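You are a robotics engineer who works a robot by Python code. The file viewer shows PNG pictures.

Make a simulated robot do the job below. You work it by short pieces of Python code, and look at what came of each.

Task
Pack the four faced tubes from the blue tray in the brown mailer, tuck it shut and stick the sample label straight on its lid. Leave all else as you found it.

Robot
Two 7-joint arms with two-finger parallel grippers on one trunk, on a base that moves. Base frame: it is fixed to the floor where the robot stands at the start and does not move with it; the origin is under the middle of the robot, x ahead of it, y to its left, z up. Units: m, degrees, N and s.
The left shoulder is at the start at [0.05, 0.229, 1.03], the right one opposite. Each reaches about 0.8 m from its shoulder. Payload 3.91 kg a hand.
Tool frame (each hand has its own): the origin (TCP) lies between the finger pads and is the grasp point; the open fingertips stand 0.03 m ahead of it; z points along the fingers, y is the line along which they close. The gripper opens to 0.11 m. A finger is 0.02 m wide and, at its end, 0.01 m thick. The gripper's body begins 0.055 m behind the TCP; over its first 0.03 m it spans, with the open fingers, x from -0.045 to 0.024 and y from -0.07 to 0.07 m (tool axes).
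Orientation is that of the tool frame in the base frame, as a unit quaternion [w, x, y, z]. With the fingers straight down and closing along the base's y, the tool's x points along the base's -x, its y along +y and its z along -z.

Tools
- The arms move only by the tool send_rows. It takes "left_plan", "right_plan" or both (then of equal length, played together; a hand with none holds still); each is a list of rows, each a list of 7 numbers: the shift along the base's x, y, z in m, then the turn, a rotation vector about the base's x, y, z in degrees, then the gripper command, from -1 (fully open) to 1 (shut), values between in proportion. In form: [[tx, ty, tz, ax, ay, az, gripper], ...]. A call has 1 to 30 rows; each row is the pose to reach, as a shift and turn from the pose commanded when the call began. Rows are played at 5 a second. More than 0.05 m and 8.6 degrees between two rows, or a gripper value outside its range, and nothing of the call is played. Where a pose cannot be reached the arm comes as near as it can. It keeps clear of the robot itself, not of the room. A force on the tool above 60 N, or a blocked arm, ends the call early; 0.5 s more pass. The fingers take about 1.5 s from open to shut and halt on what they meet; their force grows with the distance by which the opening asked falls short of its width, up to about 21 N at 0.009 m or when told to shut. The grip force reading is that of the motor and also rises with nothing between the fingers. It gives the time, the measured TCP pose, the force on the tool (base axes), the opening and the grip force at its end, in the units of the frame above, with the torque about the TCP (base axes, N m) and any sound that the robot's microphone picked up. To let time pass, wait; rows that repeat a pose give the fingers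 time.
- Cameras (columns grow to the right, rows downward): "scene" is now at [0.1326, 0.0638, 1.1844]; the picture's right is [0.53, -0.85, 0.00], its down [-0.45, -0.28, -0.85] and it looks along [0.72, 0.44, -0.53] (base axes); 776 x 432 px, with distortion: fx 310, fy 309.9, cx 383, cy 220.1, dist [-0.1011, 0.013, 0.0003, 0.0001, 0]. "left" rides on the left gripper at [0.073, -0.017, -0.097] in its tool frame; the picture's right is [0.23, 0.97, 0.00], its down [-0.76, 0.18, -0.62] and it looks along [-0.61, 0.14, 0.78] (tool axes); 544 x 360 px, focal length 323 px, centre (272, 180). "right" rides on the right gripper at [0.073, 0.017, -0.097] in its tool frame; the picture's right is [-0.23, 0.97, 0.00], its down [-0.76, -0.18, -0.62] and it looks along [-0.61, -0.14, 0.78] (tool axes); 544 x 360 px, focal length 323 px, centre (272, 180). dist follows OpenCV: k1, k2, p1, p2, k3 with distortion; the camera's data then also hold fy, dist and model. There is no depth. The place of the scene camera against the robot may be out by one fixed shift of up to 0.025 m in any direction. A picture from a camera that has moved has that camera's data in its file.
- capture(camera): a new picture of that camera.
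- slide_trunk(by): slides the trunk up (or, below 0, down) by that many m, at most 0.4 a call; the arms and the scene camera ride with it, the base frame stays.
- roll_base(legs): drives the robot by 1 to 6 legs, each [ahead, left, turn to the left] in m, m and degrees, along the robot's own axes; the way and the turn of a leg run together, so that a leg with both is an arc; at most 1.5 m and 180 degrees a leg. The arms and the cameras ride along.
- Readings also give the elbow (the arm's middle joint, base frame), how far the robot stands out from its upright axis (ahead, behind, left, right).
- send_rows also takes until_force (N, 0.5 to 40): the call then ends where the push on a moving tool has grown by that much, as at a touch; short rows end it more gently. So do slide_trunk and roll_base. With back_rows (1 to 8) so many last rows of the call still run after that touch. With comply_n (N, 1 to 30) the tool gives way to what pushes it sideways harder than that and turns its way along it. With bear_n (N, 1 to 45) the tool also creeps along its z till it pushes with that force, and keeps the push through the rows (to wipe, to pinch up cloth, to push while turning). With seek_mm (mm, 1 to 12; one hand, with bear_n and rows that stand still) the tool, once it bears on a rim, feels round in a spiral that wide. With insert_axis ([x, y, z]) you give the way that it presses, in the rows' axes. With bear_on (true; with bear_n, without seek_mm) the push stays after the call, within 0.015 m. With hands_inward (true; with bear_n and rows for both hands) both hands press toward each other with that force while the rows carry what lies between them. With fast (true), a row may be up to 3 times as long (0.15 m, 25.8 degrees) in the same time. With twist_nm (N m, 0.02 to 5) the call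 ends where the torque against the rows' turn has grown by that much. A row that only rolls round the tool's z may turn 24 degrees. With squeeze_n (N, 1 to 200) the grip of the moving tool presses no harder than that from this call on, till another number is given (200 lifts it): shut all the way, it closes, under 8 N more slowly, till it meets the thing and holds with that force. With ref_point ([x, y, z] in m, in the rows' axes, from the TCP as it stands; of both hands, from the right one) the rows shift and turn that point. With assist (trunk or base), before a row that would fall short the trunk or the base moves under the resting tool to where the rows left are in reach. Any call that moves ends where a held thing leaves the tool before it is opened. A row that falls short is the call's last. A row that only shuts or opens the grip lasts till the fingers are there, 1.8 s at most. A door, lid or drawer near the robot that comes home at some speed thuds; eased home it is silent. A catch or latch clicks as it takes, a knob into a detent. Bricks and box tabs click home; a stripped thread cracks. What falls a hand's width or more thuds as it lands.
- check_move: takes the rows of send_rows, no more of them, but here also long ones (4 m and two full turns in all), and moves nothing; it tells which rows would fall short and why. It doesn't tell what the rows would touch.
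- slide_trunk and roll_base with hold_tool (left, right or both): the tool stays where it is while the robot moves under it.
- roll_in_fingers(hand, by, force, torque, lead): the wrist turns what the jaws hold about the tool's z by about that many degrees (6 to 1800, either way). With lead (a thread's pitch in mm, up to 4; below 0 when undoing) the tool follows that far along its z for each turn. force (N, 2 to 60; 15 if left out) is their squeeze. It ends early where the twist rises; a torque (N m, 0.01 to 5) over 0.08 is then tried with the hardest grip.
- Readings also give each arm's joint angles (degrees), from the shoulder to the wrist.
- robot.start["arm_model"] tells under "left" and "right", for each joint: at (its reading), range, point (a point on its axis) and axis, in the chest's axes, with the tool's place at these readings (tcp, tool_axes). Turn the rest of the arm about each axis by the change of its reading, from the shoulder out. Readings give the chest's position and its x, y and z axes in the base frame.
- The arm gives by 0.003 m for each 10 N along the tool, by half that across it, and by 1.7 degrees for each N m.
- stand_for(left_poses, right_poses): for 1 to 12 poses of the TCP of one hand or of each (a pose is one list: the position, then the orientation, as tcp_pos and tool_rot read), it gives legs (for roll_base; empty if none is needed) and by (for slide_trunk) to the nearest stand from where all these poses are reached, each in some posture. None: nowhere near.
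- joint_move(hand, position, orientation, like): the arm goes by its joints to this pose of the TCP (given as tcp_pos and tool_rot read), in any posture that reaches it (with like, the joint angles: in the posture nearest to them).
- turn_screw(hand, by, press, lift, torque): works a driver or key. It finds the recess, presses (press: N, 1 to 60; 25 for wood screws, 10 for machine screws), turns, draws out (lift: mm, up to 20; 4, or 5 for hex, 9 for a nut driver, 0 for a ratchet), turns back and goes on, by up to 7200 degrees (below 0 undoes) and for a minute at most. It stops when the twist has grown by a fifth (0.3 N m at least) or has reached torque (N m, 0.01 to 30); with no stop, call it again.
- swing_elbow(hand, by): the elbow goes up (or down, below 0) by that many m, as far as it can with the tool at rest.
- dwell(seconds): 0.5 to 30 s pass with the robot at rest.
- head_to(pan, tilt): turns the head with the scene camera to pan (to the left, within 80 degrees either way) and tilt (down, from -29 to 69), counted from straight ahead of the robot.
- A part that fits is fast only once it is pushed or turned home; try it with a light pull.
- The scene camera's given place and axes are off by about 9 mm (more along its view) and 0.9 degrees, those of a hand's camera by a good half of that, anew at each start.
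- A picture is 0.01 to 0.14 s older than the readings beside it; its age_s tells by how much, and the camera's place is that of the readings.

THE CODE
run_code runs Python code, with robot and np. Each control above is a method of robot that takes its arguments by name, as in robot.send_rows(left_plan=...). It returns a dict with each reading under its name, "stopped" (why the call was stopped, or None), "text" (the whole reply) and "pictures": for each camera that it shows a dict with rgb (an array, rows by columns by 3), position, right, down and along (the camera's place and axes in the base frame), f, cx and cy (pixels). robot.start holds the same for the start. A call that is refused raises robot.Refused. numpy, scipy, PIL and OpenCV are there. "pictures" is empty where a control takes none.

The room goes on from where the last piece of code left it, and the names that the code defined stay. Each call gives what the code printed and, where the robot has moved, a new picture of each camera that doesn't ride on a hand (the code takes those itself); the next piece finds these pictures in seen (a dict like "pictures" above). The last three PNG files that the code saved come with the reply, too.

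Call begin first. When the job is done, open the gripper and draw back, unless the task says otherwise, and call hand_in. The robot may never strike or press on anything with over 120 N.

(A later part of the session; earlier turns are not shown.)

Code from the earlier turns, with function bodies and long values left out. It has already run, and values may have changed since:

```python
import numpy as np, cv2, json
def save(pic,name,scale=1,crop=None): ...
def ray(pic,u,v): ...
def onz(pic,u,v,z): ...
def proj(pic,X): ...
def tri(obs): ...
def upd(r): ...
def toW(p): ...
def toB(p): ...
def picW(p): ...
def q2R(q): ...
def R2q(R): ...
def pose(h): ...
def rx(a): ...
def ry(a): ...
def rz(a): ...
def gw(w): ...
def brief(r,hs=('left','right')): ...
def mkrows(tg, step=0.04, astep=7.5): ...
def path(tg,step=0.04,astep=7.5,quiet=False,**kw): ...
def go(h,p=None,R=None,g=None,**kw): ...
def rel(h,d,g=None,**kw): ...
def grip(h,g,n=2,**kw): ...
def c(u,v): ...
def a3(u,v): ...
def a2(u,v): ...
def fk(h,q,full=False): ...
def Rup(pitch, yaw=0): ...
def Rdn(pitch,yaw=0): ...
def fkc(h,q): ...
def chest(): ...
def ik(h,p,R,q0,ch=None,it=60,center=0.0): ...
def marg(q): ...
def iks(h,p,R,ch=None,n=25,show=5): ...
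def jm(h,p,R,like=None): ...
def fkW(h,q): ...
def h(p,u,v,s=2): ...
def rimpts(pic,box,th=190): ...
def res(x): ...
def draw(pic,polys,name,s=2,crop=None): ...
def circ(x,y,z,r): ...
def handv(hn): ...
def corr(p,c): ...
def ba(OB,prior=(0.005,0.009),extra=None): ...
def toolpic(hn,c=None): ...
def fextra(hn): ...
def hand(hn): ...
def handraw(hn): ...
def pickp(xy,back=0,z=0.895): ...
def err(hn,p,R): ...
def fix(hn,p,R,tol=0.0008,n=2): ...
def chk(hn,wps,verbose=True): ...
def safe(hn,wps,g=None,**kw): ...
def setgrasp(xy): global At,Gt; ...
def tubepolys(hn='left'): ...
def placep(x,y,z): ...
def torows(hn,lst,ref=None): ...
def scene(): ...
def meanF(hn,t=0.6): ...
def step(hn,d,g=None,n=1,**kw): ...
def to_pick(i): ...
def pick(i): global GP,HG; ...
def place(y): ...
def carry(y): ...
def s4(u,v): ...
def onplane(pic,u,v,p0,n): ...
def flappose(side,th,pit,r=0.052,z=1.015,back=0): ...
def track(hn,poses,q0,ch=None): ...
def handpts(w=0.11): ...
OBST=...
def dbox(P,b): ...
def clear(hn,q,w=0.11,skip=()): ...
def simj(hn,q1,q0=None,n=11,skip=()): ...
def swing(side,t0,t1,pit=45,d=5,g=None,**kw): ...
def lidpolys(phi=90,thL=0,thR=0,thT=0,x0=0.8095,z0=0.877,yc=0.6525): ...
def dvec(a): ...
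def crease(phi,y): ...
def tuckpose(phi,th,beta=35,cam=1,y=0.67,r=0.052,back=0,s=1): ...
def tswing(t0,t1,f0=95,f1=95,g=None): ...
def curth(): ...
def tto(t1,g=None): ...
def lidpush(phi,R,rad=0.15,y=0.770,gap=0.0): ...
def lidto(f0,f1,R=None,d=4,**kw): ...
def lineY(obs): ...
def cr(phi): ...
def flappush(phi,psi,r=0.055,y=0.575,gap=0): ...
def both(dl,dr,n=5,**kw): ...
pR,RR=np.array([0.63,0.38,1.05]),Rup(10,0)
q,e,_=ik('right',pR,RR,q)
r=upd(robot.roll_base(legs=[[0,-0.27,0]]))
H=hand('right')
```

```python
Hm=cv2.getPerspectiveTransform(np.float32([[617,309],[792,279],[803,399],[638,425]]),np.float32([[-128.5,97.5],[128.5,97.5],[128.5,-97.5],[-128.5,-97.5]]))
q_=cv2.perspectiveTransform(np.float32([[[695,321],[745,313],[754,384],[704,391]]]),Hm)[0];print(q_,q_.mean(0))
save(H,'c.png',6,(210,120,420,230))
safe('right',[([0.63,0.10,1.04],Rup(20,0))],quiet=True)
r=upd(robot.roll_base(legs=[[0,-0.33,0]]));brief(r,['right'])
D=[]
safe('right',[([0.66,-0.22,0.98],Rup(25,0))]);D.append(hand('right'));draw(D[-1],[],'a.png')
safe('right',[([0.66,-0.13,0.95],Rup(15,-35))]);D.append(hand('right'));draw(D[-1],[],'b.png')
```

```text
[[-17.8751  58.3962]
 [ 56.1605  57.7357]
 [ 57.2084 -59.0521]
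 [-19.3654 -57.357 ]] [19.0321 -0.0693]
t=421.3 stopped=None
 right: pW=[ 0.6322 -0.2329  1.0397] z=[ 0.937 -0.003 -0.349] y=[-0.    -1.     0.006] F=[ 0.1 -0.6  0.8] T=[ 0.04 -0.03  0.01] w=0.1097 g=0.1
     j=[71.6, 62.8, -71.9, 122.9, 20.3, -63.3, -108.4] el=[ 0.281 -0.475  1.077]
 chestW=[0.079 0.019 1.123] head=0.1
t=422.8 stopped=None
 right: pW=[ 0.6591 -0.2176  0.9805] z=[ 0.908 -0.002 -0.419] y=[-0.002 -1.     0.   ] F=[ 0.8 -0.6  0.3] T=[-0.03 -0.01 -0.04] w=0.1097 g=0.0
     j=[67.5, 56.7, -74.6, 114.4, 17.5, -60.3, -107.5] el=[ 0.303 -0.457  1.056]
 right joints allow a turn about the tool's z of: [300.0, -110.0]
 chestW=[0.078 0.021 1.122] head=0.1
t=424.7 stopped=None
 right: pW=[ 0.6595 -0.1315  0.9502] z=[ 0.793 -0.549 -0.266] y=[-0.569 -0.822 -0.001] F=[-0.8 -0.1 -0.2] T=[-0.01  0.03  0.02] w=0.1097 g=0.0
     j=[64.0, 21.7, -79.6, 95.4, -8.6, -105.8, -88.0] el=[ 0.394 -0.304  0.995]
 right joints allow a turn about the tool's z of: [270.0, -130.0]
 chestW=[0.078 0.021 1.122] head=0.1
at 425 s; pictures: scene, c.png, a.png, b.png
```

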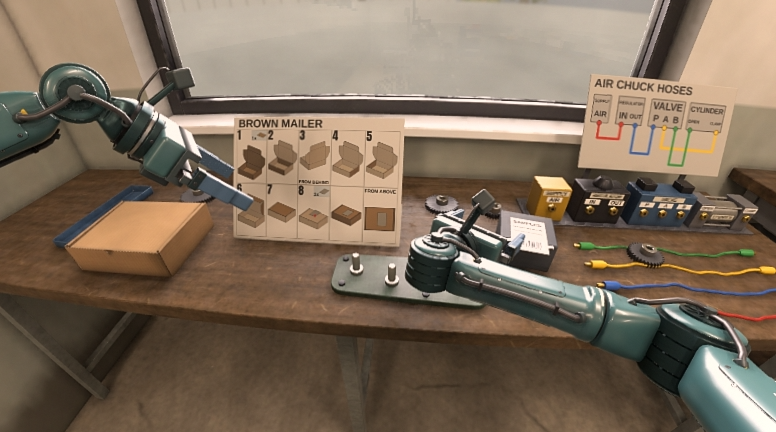

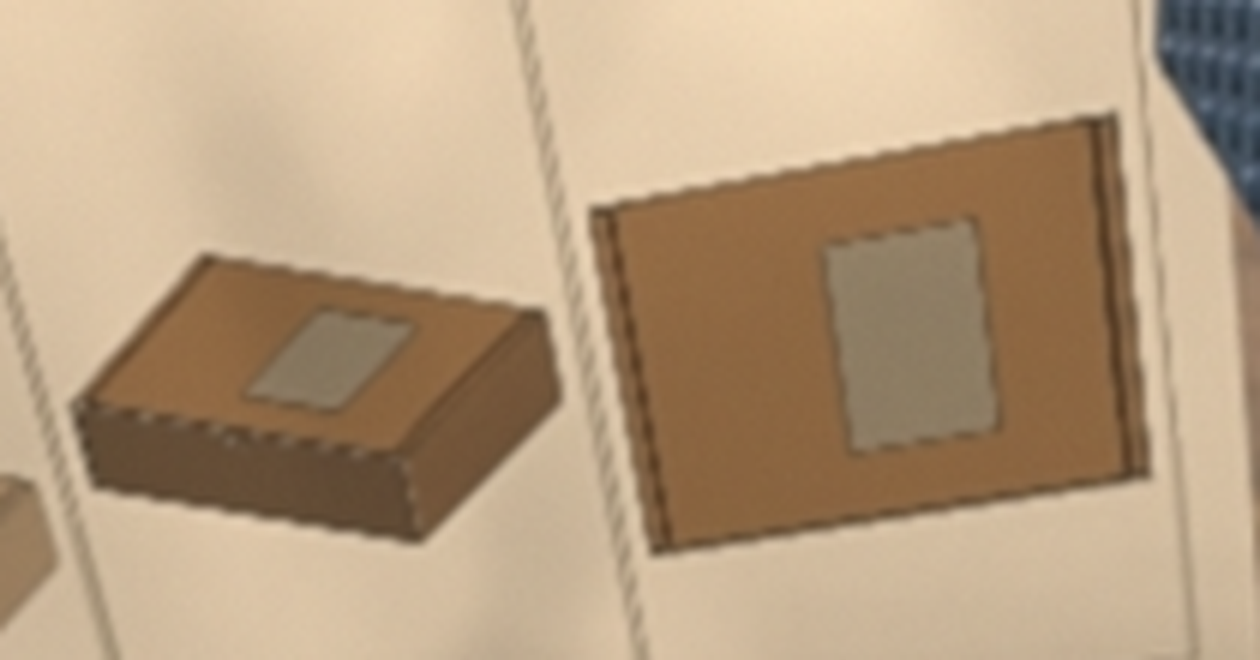

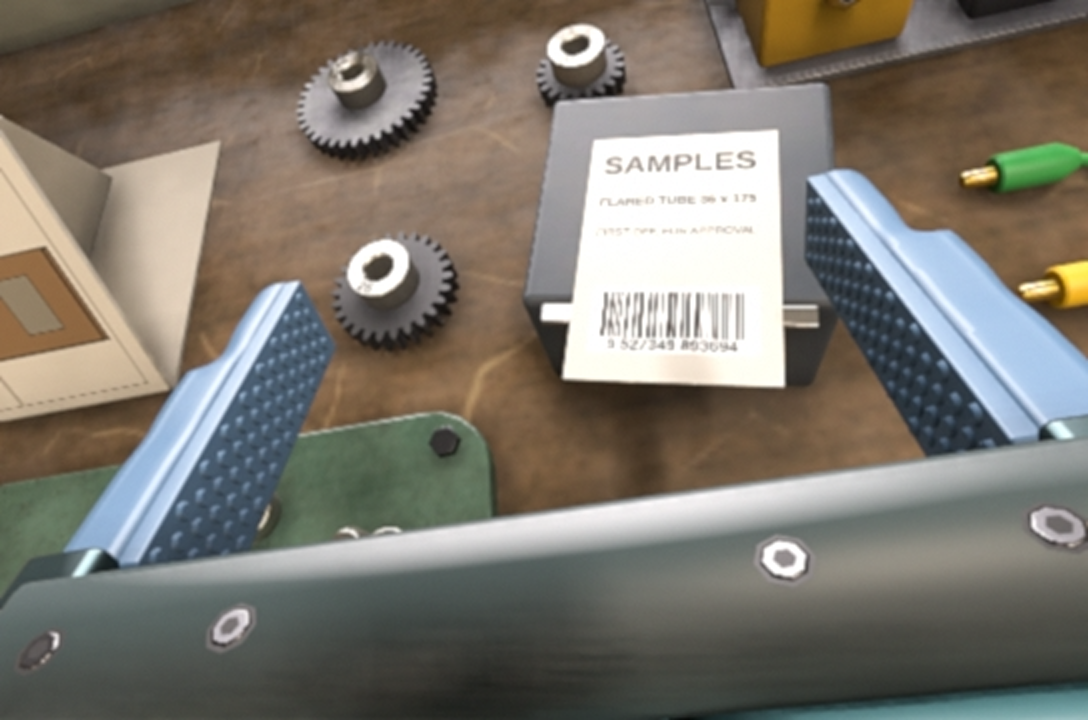

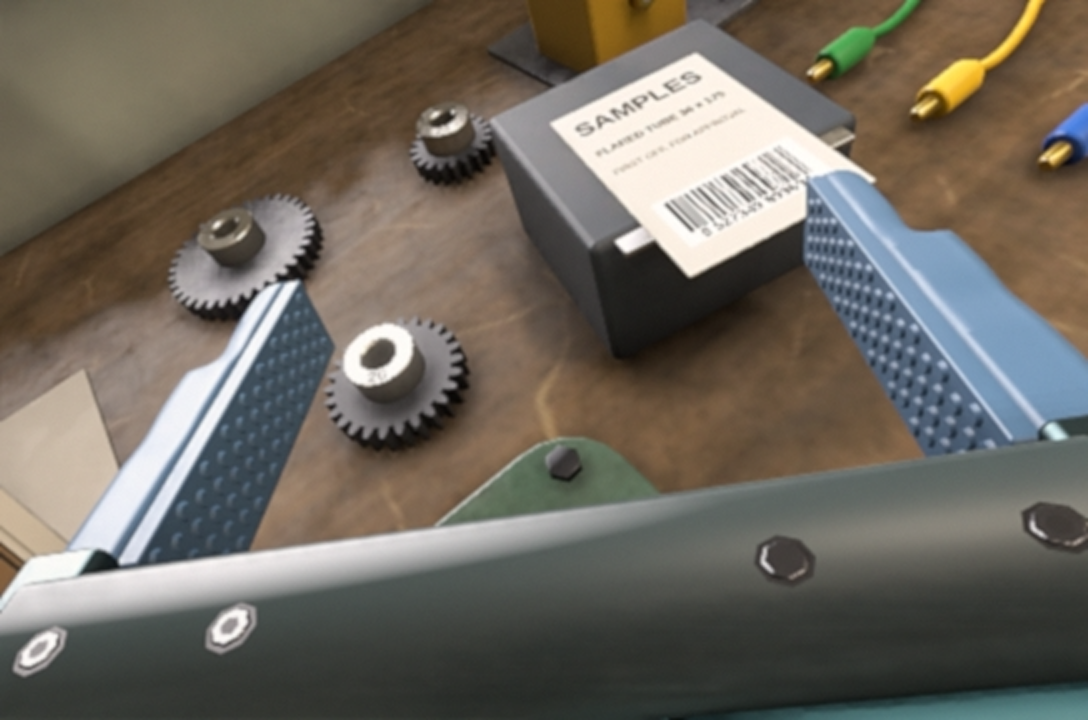

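```python
safe('right',[([0.66,-0.25,0.97],Rup(20,0)),([0.68,-0.32,0.93],Rup(5,35))]);D.append(hand('right'));draw(D[-1],[],'a.png')
LB={'TL':tri([h(D[0],594,140),h(D[1],551,123)]),'TR':tri([h(D[0],778,129),h(D[1],696,53)]),'BL':tri([h(D[0],563,378),h(D[1],690,277)]),'BR':tri([h(D[0],785,387),h(D[1],874,181)]),
'dTL':tri([h(D[0],556,101),h(D[1],490,120)]),'dTR':tri([h(D[0],827,84),h(D[1],701,20)]),'dFL':tri([h(D[0],526,301),h(D[1],592,246)]),'barL':tri([h(D[0],541,320),h(D[1],626,254)]),'barL2':tri([h(D[0],542,304),h(D[1],614,241)])}
for k,v in LB.items(): print(k,v)
print('stud',tri([h(D[0],444,441),h(D[1],564,461)]))
```

```text
t=427.4 stopped=None
 right: pW=[ 0.6806 -0.3195  0.9289] z=[ 0.817  0.57  -0.084] y=[ 0.572 -0.82   0.   ] F=[0.3 0.2 0.2] T=[ 0.03 -0.03 -0.01] w=0.1097 g=0.1
     j=[31.4, 59.4, -38.6, 82.0, -22.1, 23.4, -95.4] el=[ 0.23  -0.468  0.985]
 right joints allow a turn about the tool's z of: [320.0, -100.0]
 chestW=[0.078 0.021 1.122] head=0.1
TL (array([ 0.8129, -0.2321,  0.8773]), [[0.2, 0.3], [-0.2, -0.2]])
TR (array([ 0.7971, -0.3056,  0.8767]), [[0.2, 0.5], [-0.3, -0.3]])
BL (array([ 0.7035, -0.2067,  0.8769]), [[0.3, 0.6], [-0.5, -0.4]])
BR (array([ 0.687 , -0.2803,  0.8762]), [[0.1, 0.1], [-0.1, -0.1]])
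dTL (array([ 0.8435, -0.2182,  0.8749]), [[0.3, 0.5], [-0.4, -0.4]])
dTR (array([ 0.8189, -0.3313,  0.8734]), [[0.1, 0.2], [-0.1, -0.1]])
dFL (array([ 0.7408, -0.1953,  0.8756]), [[-0.3, -0.7], [0.7, 0.5]])
barL (array([ 0.7297, -0.2008,  0.8755]), [[0.4, 0.8], [-0.7, -0.6]])
barL2 (array([ 0.7367, -0.2018,  0.8764]), [[0.1, 0.2], [-0.2, -0.1]])
stud (array([ 0.7096, -0.1416,  0.8201]), [[0.1, 0.2], [-0.2, -0.2]])
at 427 s; pictures: scene, a.png
```

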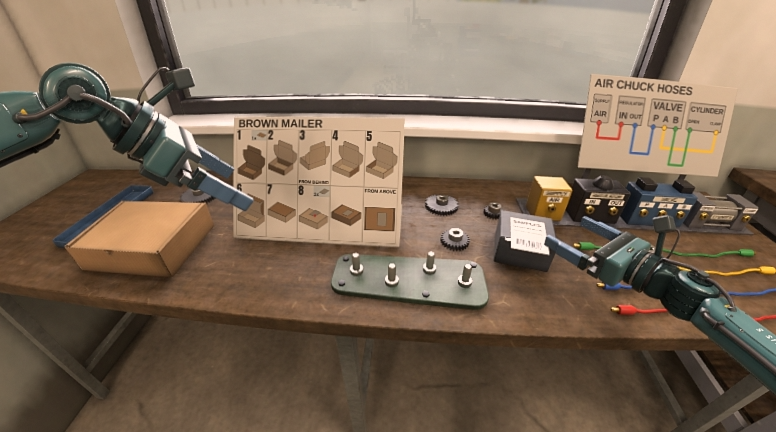

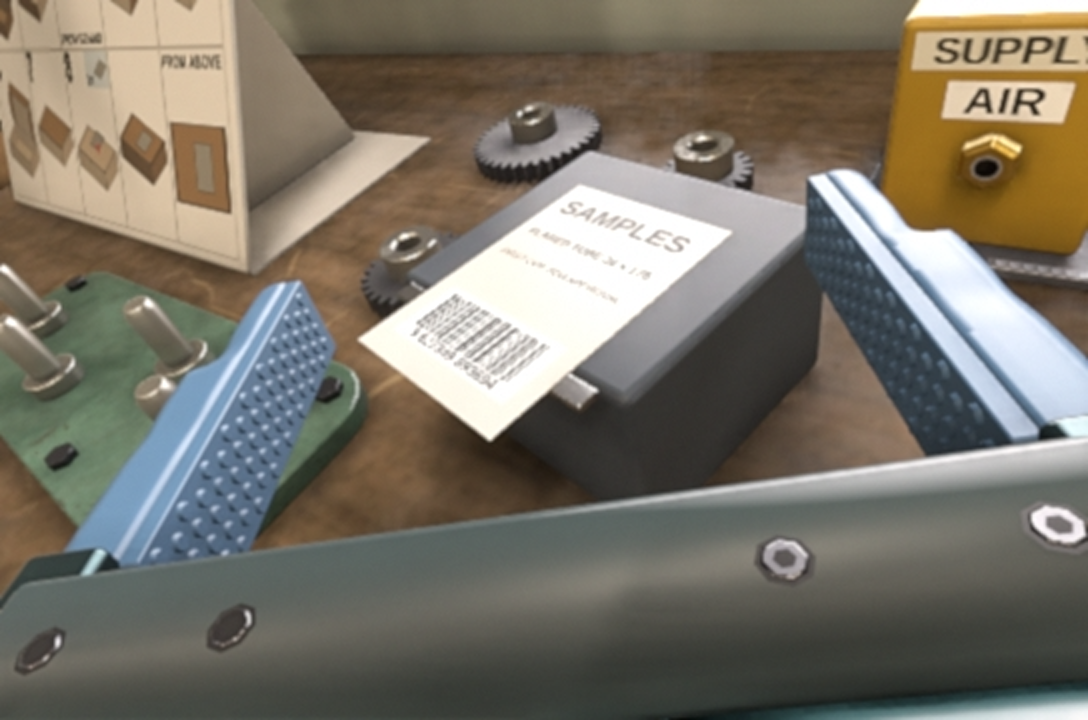

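```python
LC={'TL':tri([h(D[0],594,140),h(D[1],551,123),h(D[2],577,184)]),'TR':tri([h(D[0],778,129),h(D[1],696,53),h(D[2],732,231)]),'BL':tri([h(D[0],563,378),h(D[1],690,277),h(D[2],358,340)]),'BR':tri([h(D[0],785,387),h(D[1],874,181),h(D[2],490,442)])}
for k,v in LC.items(): print(k,v)
LC={k:v[0] for k,v in LC.items()}
nb=(LC['BL']+LC['BR'])/2;ft=(LC['TL']+LC['TR'])/2;ax=ft-nb;LY=np.degrees(np.arctan2(ax[1],ax[0]));print(nb,ft,np.linalg.norm(ax),LY,np.linalg.norm(LC['BL']-LC['BR']))
def Rlab(pit,yaw): return Rup(pit,yaw)@rz(90)
RG_=Rlab(2,LY);ah=ax/np.linalg.norm(ax)
pg=nb+ah*0.018-0.03*RG_[:,2];print(pg)
s=iks('right',pg,RG_,show=6)
chk('right',[([0.63,-0.26,0.96],Rup(10,0)),([0.62,-0.24,0.95],Rlab(8,LY)),(pg-0.045*ah,RG_),(pg,RG_)])
for ch in([0.10,0.68,1.12],[0.15,0.68,1.12],[0.10,0.62,1.12]):
    print(ch);iks('right',[0.648,0.635,0.895],Rlab(8,0),ch,show=3)
```

```text
TL (array([ 0.8116, -0.2317,  0.8784]), [[-0.4, 0.5], [0.0, -0.5], [0.3, 0.0]])
TR (array([ 0.796 , -0.3048,  0.8779]), [[-0.4, 0.6], [-0.1, -0.7], [0.3, 0.2]])
BL (array([ 0.7033, -0.2067,  0.8771]), [[0.2, 0.8], [-0.4, -0.4], [0.2, -0.3]])
BR (array([ 0.6866, -0.28  ,  0.8767]), [[-0.2, 0.4], [0.2, -0.1], [0.5, -0.5]])
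[ 0.695  -0.2433  0.8769] [ 0.8038 -0.2682  0.8781] 0.11166451291519043 -12.876671853992772 0.07518920823478052
[ 0.6833 -0.2407  0.8781]
    [ 25.  34. -42.  96. -44. -51.  -4.] marg 48 el [ 0.25 -0.37  0.89]
    [ 45.  44. -73.  96. -37. -63.  13.] marg 48 el [ 0.3  -0.41  0.96]
    [ 11.   5.  -6.  96. -43. -27. -43.] marg 28 el [ 0.21 -0.23  0.82]
    [ 11.   3.  -4.  96. 138.  25. 134.] marg 26 el [ 0.21 -0.22  0.82]
    [ 11.  -8.   6.  96. -28. -18. -72.] marg 15 el [ 0.21 -0.17  0.82]
    [  64.   45.  -99.   96.  150.   71. -155.] marg 14 el [ 0.34 -0.41  1.02]
every row is in reach
[0.1, 0.68, 1.12]
    [ 64.  23. -98. 103. -21. -83.  11.] marg 32 el [0.41 0.35 0.99]
    [ 17.   5. -41. 103. -45. -53. -35.] marg 28 el [0.25 0.44 0.83]
    [  9.  -6. -30. 103. 133.  43. 132.] marg 17 el [0.22 0.49 0.82]
[0.15, 0.68, 1.12]
    [ 21.  16. -56. 112. -45. -67. -24.] marg 32 el [0.32 0.38 0.84]
    [  62.   24. -100.  112.  -24.  -91.   10.] marg 24 el [0.46 0.34 0.98]
    [  1.  -4. -33. 112. 129.  46. 133.] marg 19 el [0.22 0.48 0.81]
[0.1, 0.62, 1.12]
    [ 37.   9. -66.  95. -40. -71. -15.] marg 32 el [0.34 0.36 0.88]
    [  67.   12. -102.   95.  -17.  -86.   13.] marg 29 el [0.43 0.35 1.  ]
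    [ 13. -10. -37.  95. 124.  48. 141.] marg 13 el [0.24 0.46 0.83]
at 427 s; pictures: scene
```

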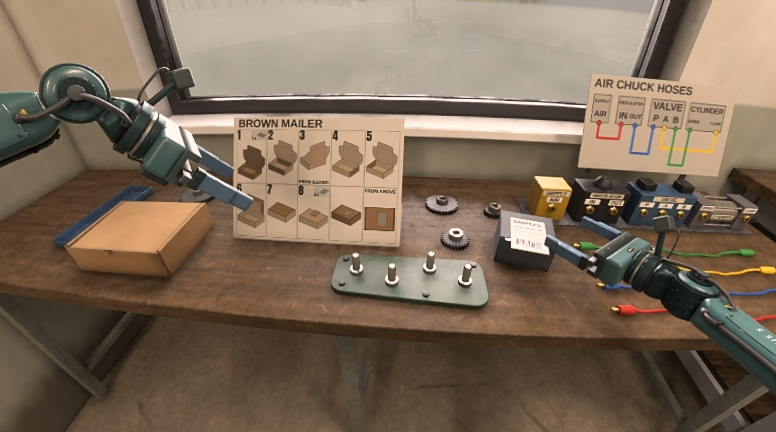

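```python
safe('right',[([0.63,-0.26,0.96],Rup(10,0)),([0.62,-0.235,0.95],Rlab(8,LY)),(pg-0.045*ah+[0,0,0.025],RG_)],g=gw(0.024))
go('right',pg-0.045*ah,RG_,step=0.005,until_force=4);fix('right',pg-0.045*ah,RG_)
LPoly=[LC['BL'],LC['BR'],LC['TR'],LC['TL'],LC['BL']]
H=hand('right');draw(H,[LPoly],'a.png')
robot.head_to(pan=-18,tilt=42);S=scene();save(S,'b.png',4,(280,120,560,340))
```

```text
t=432.5 stopped=None
 right: pW=[ 0.6396 -0.2322  0.9044] z=[ 0.974 -0.223 -0.035] y=[-0.033  0.01  -0.999] F=[-0.5  0.2  0.2] T=[ 0.01 -0.03 -0.01] w=0.0242 g=0.0
     j=[14.3, 31.3, -31.9, 108.4, -43.0, -51.8, -16.8] el=[ 0.212 -0.358  0.861]
 right joints allow a turn about the tool's z of: [120.0, -220.0]
 chestW=[0.078 0.021 1.122] head=0.1
t=434.1 stopped=None
 right: pW=[ 0.6381 -0.2299  0.8777] z=[ 0.974 -0.223 -0.035] y=[-0.033  0.01  -0.999] F=[ 0.7 -0.4 -0.2] T=[ 0.01 -0.01  0.  ] w=0.0242 g=0.1
     j=[12.5, 29.7, -32.2, 104.6, -48.2, -49.2, -12.3] el=[ 0.205 -0.353  0.857]
 right joints allow a turn about the tool's z of: [120.0, -220.0]
 chestW=[0.078 0.021 1.122] head=0.1
fix right [ 0.6399 -0.2306  0.8786] [0.0011 0.4995]
at 436 s; pictures: scene, a.png, b.png
```

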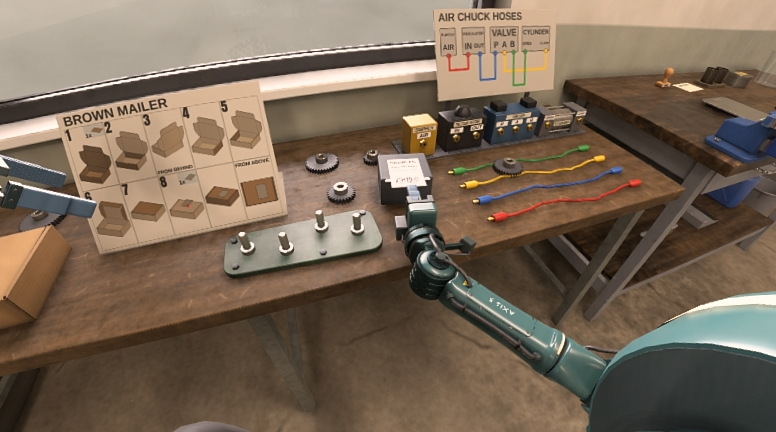

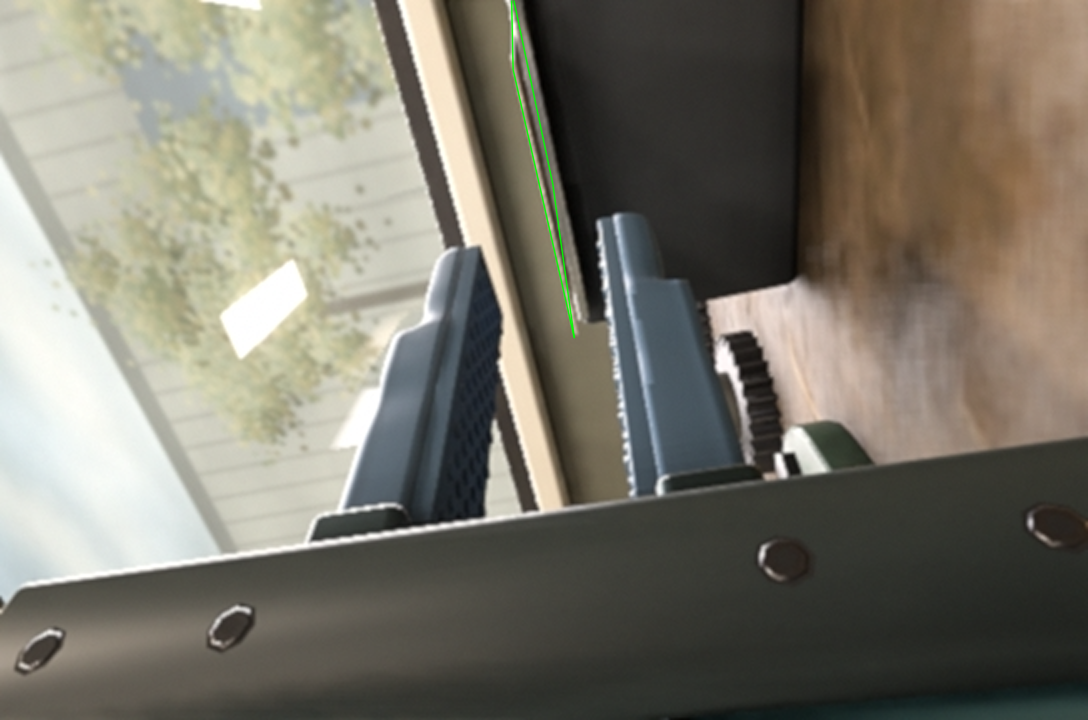

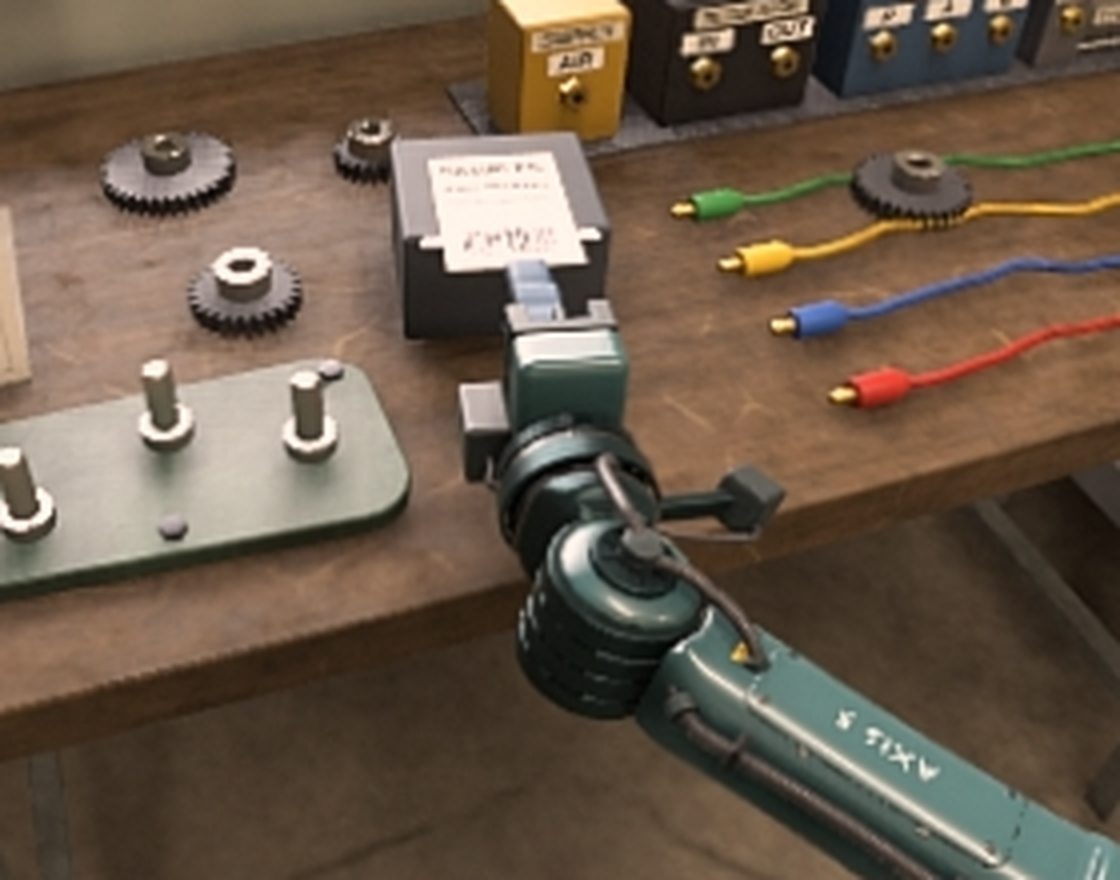

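```python
RG_=Rlab(1,LY);pg=nb+ah*0.018-0.03*RG_[:,2]
go('right',pg,RG_,step=0.006,until_force=3);fix('right',pg,RG_)
H=hand('right');draw(H,[LPoly],'a.png',1.5)
step('right',[0,0,0],g=gw(0.008),n=2);r=grip('right',1,n=4)
GL=pose('right');LT={k:GL[1].T@(v-GL[0]) for k,v in LC.items()};print(LT)
H=hand('right');draw(H,[],'b.png',1.5)
S=scene();save(S,'c.png',6,(340,130,480,270))
```

```text
t=439.3 stopped=None
 right: pW=[ 0.6823 -0.24    0.8755] z=[ 0.975 -0.223 -0.021] y=[-0.02   0.005 -1.   ] F=[ 0.   0.  -0.4] T=[-0.01  0.01 -0.02] w=0.0242 g=0.1
     j=[18.9, 27.3, -31.8, 94.7, -48.5, -44.1, -10.8] el=[ 0.235 -0.339  0.862]
 right joints allow a turn about the tool's z of: [120.0, -220.0]
 chestW=[0.078 0.021 1.122] head=0.1
fix right [ 0.6827 -0.2397  0.8793] [0.002  0.2798]
t=442.6 stopped=None
 right: pW=[ 0.6825 -0.2396  0.8793] z=[ 0.974 -0.225 -0.021] y=[-0.021  0.003 -1.   ] F=[ 0.2  0.5 -0.3] T=[0.02 0.02 0.04] w=0.0 g=19.8
     j=[18.9, 27.4, -31.8, 95.2, -48.0, -44.4, -11.4] el=[ 0.233 -0.34   0.864]
 left_mean force: [-0.01, -0.18, 0.29]
 right_mean force: [0.17, -0.14, -0.36]
 right joints allow a turn about the tool's z of: [120.0, -220.0]
 chestW=[0.078 0.021 1.122] head=0.1
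{'TL': array([-0.0368, -0.0018,  0.1239]), 'TR': array([ 0.0379, -0.0011,  0.1253]), 'BL': array([-0.0367,  0.0019,  0.0128]), 'BR': array([0.0385, 0.0024, 0.0132])}
at 443 s; pictures: scene, a.png, b.png, c.png
```

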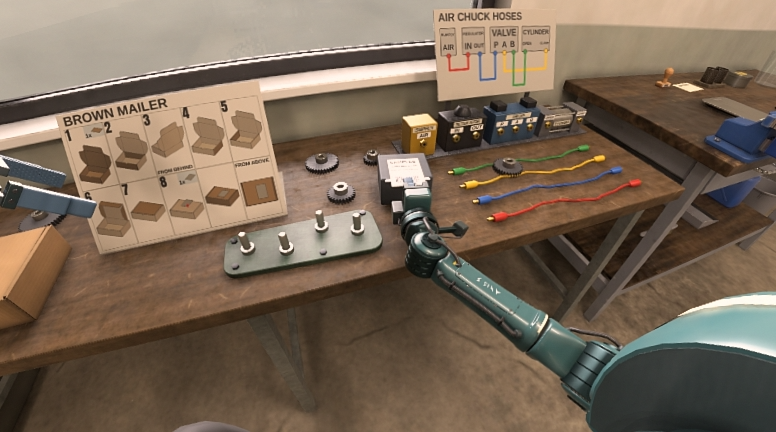

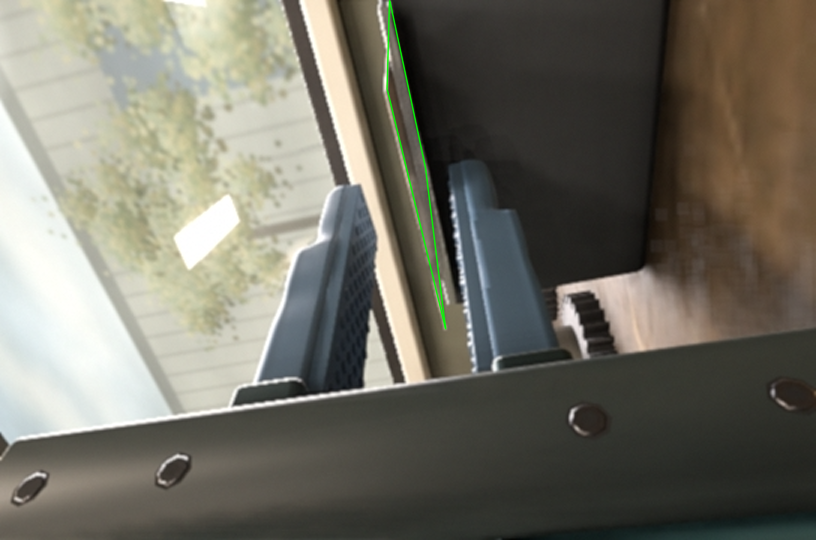

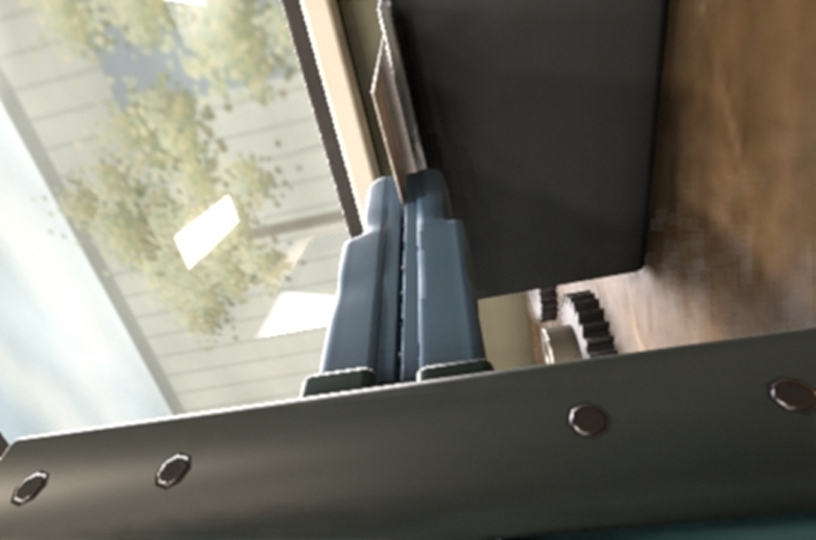

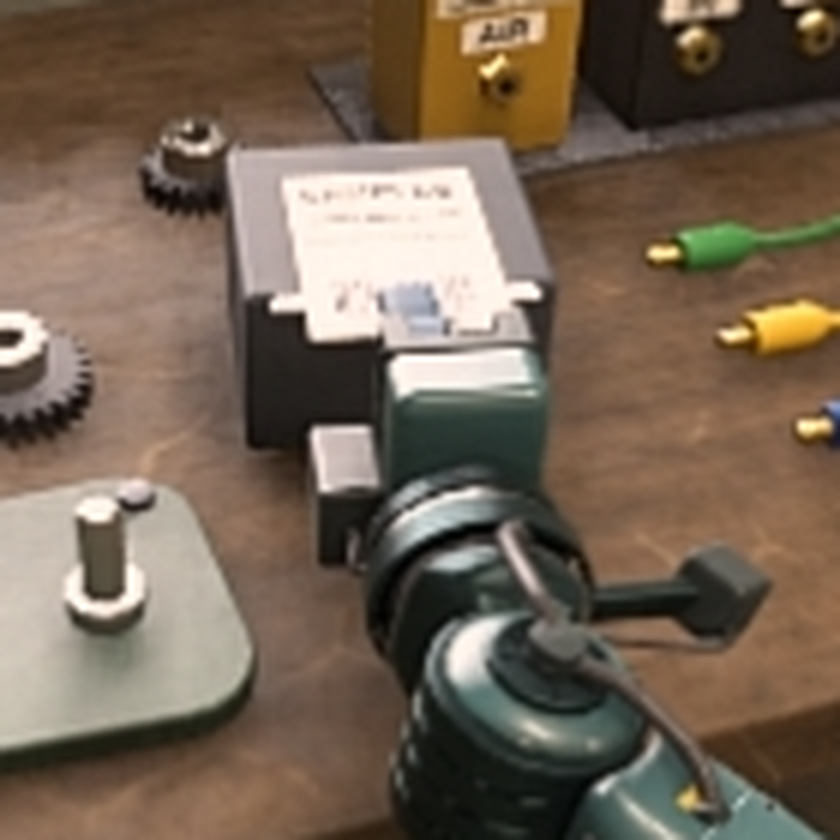

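```python
r=step('right',[0,0,0.008],n=5,until_force=5);meanF('right')
H=hand('right');draw(H,[],'a.png',1.5)
r=step('right',[0,0,0.015],n=6,until_force=5);meanF('right')
H=hand('right');draw(H,[],'b.png',1.5)
S=scene();save(S,'c.png',6,(340,120,480,260))
```

```text
meanF [0.23 0.17 0.23] T [ 0.01 -0.    0.  ] [ 0.6827 -0.2411  0.8864]
meanF [-0.21 -0.09 -0.01] T [ 0.01 -0.    0.02] [ 0.6844 -0.2398  0.9013]
at 447 s; pictures: scene, a.png, b.png, c.png
```

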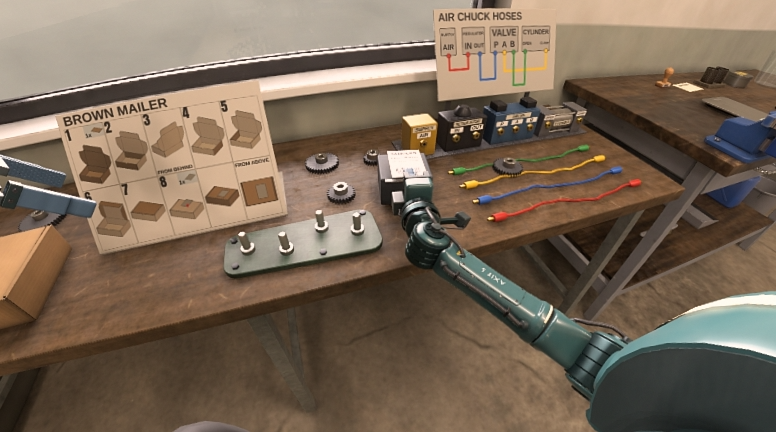

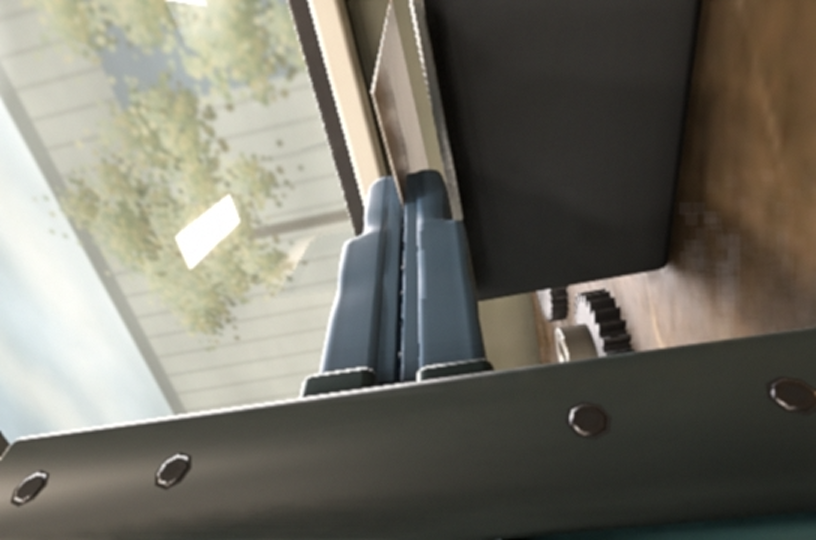

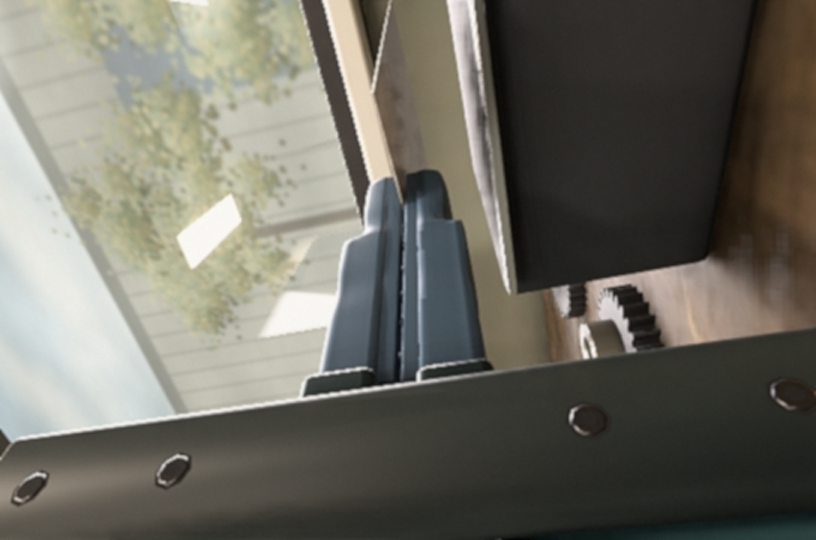

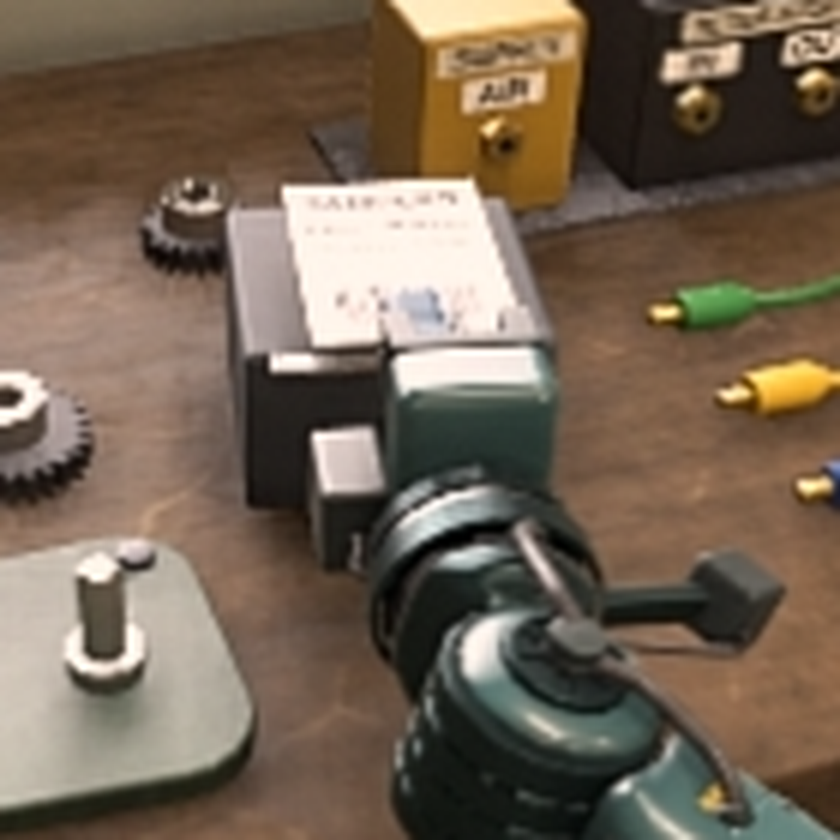

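```python
safe('right',[([0.68,-0.24,0.95],RG_),([0.64,-0.16,0.98],Rlab(5,0))],step=0.025)
r=upd(robot.roll_base(legs=[[0,0.61,0]]));brief(r)
robot.head_to(pan=5,tilt=35)
S=scene();save(S,'c.png',4,(260,130,560,350))
```

```text
t=448.4 stopped=None
 right: pW=[ 0.6386 -0.1596  0.9802] z=[ 0.996  0.008 -0.085] y=[-0.085 -0.004 -0.996] F=[ 0.1 -0.   0.2] T=[ 0.01 -0.03  0.01] w=0.0 g=19.9
     j=[25.7, 33.2, -37.1, 118.0, -20.8, -56.0, -32.7] el=[ 0.259 -0.367  0.893]
 right joints allow a turn about the tool's z of: [110.0, -220.0]
 chestW=[0.078 0.021 1.122] head=0.1
t=454.1 stopped=None
 left: pW=[0.5759 0.8957 1.0789] z=[ 0.421 -0.49  -0.763] y=[-0.761 -0.649 -0.003] F=[-0.1  0.3  0.4] T=[-0.03  0.02  0.03] w=0.1096 g=0.1
     j=[112.4, 68.8, -98.4, 104.5, -69.0, 61.0, -15.5] el=[0.247 1.146 1.17 ]
 right: pW=[0.6362 0.4565 0.9801] z=[ 0.997  0.009 -0.081] y=[-0.081 -0.003 -0.997] F=[ 0.5  0.5 -0.1] T=[-0.    0.02  0.05] w=0.0 g=20.0
     j=[25.7, 33.2, -37.1, 118.1, -20.9, -56.0, -32.6] el=[0.255 0.248 0.89 ]
 chestW=[0.076 0.635 1.121] head=0.0
at 455 s; pictures: scene, c.png
```

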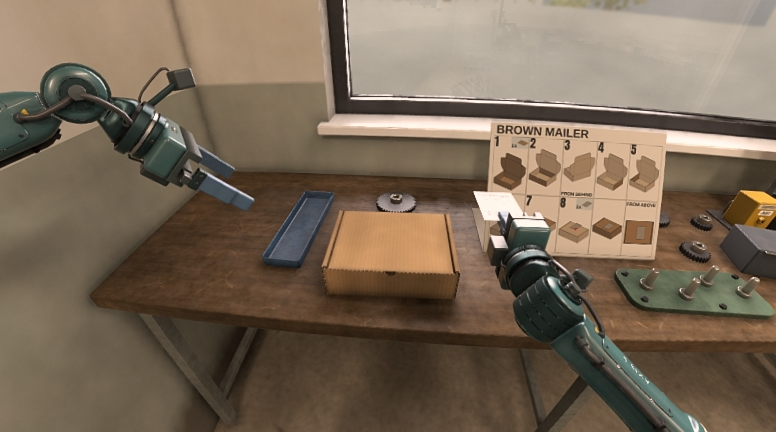

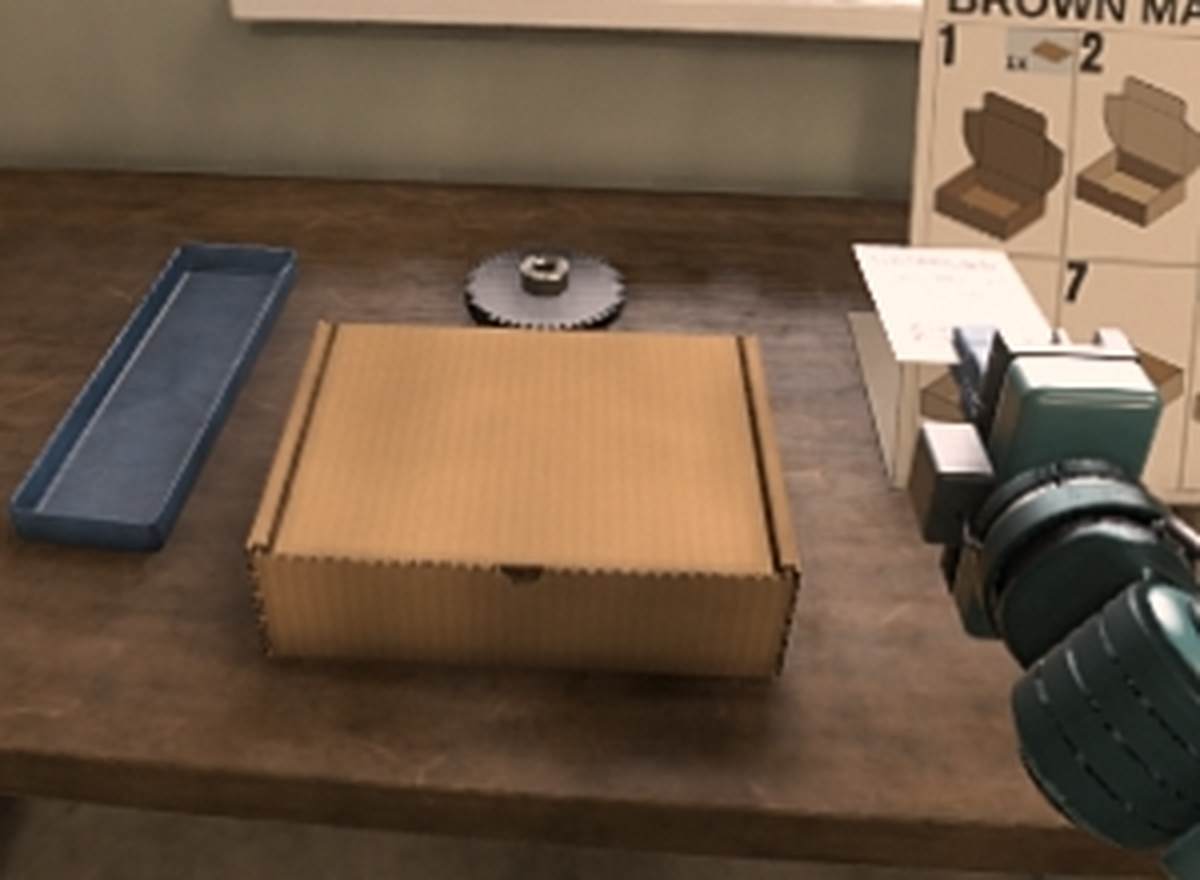

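```python
r=upd(robot.roll_base(legs=[[0.05,0,0]]))
safe('left',[([0.70,0.78,1.09],Rup(45,-65))])
HA=hand('left');draw(HA,[],'a.png')
safe('left',[([0.66,0.70,1.09],Rup(42,-25))])
HB=hand('left');draw(HB,[],'b.png')
```

```text
t=457.8 stopped=None
 left: pW=[0.6993 0.779  1.0913] z=[ 0.298 -0.639 -0.709] y=[-0.907 -0.422 -0.001] F=[-0.4 -0.7  0.3] T=[-0.01 -0.02  0.02] w=0.1096 g=0.0
     j=[105.1, 45.0, -93.8, 83.5, -58.4, 58.3, -31.3] el=[0.4   1.067 1.182]
 left joints allow a turn about the tool's z of: [140.0, -230.0]
 chestW=[0.126 0.635 1.12 ] head=0.3
t=459.4 stopped=None
 left: pW=[0.6616 0.7007 1.0887] z=[ 0.672 -0.318 -0.669] y=[-0.429 -0.903 -0.002] F=[-0.5  0.2  0.2] T=[-0.    0.02 -0.01] w=0.1096 g=0.0
     j=[121.5, 35.3, -110.2, 109.6, -107.2, 49.9, 60.6] el=[0.404 1.028 1.254]
 left joints allow a turn about the tool's z of: [240.0, -120.0]
 chestW=[0.126 0.635 1.123] head=0.3
at 459 s; pictures: scene, a.png, b.png
```

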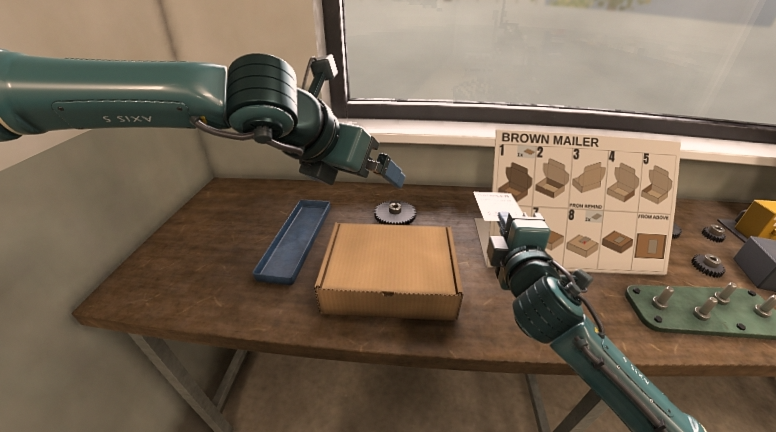

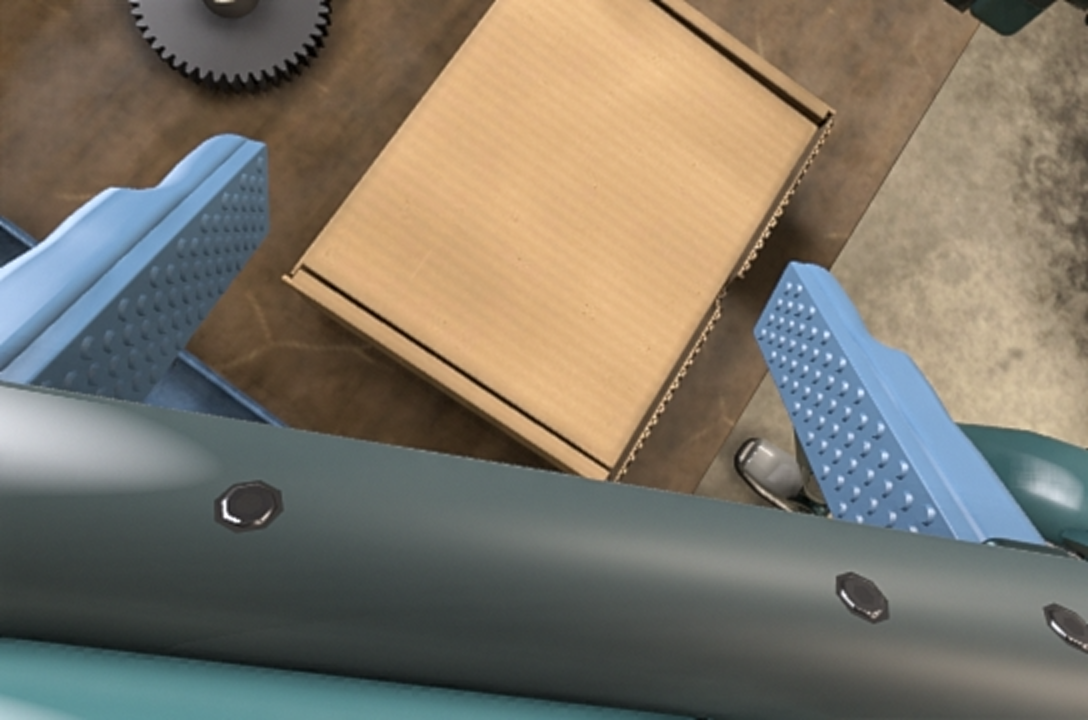

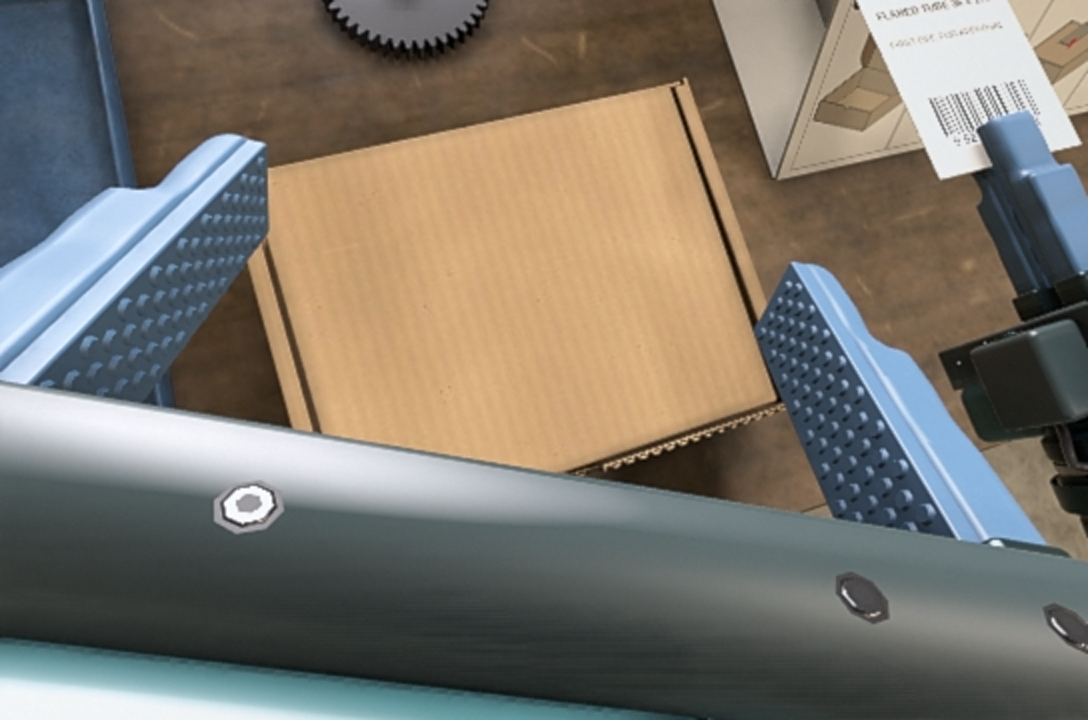

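```python
for k,o,z in [('BLt',h(HA,282,278),.876),('FRt',h(HA,833,113),.876),('lidBL',h(HA,301,263),.876),('lidFL',h(HA,611,468),.873),('lidFR',h(HA,820,127),.873),('lidBack',h(HA,490,8),.876),('BRt',h(HB,686,78),.876),('lidBR',h(HB,671,87),.876),('lidFR',h(HB,778,402),.873),('lidBack',h(HB,280,167),.876)]:
    print(k,onz(*o,z))
print(tri([h(HA,820,127),h(HB,778,402)]))
def labelW():
    p,R=pose('right');return {k:p+R@np.array([v[0],0,v[2]]) for k,v in LT.items()}
lw=labelW();print(proj(HB,lw['BL'])*2,proj(HB,lw['BR'])*2,'seen (940,180),(1082,144)')
```

```text
BLt [0.8088 0.7867 0.876 ]
FRt [0.6254 0.5251 0.876 ]
lidBL [0.8063 0.7753 0.876 ]
lidFL [0.6188 0.7683 0.873 ]
lidFR [0.6265 0.5351 0.873 ]
lidBack [0.8138 0.6042 0.876 ]
BRt [0.8177 0.53   0.876 ]
lidBR [0.8138 0.5407 0.876 ]
lidFR [0.6253 0.5341 0.873 ]
lidBack [0.807  0.7595 0.876 ]
(array([0.6251, 0.5308, 0.8675]), [[0.0, 0.2], [0.1, -0.1]])
[[939.5231 182.5814]] [[1080.7171  148.3552]] seen (940,180),(1082,144)
at 459 s; pictures: none, as the robot has not moved
```

```python
BY=1.9;BC=np.array([0.7171,0.6559,0.875]);eu=rz(BY)@[1,0,0];ev=rz(BY)@[0,1,0]
TC=BC-0.019*ev
def rect(c,a,b): return [c+eu*sa*a+ev*sb*b for sa,sb in[(-1,1),(-1,-1),(1,-1),(1,1),(-1,1)]]
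far=(LT['TL']+LT['TR'])/2;near=(LT['BL']+LT['BR'])/2;far[1]=near[1]=0;skew=np.degrees(np.arctan2(far[0]-near[0],far[2]-near[2]));print('skew',skew)
Rs=Rlab(9.5,BY+skew)
def labp(z): 
    t=TC+eu*0.0558;t[2]=z;return t-Rs@far
print(labp(0.876))
safe('left',[([0.70,0.72,1.07],Rup(45,-55))],quiet=True)
safe('right',[([0.66,0.56,0.97],Rs),(labp(0.92),Rs),(labp(0.895),Rs)],step=0.025);fix('right',labp(0.895),Rs)
HA=hand('left');lw=labelW();draw(HA,[rect(TC,0.056,0.0376),[lw[k] for k in('BL','BR','TR','TL','BL')],rect(BC,0.0965,0.1285)],'a.png')
H=hand('right');draw(H,[],'b.png',1.5)
```

```text
skew -0.14481635583005634
[0.6506 0.6356 0.8966]
t=463.1 stopped=None
 right: pW=[0.6515 0.6366 0.9165] z=[ 0.986  0.033 -0.164] y=[-0.164 -0.009 -0.986] F=[-0.8 -0.1  0.9] T=[0.   0.   0.02] w=0.0 g=19.6
     j=[26.6, 7.6, -55.3, 104.8, -40.8, -67.6, -29.2] el=[0.325 0.383 0.851]
 right joints allow a turn about the tool's z of: [60.0, -230.0]
 chestW=[0.126 0.634 1.123] head=0.3
fix right [0.6506 0.6355 0.915 ] [0.0006 0.2951]
at 464 s; pictures: scene, a.png, b.png
```

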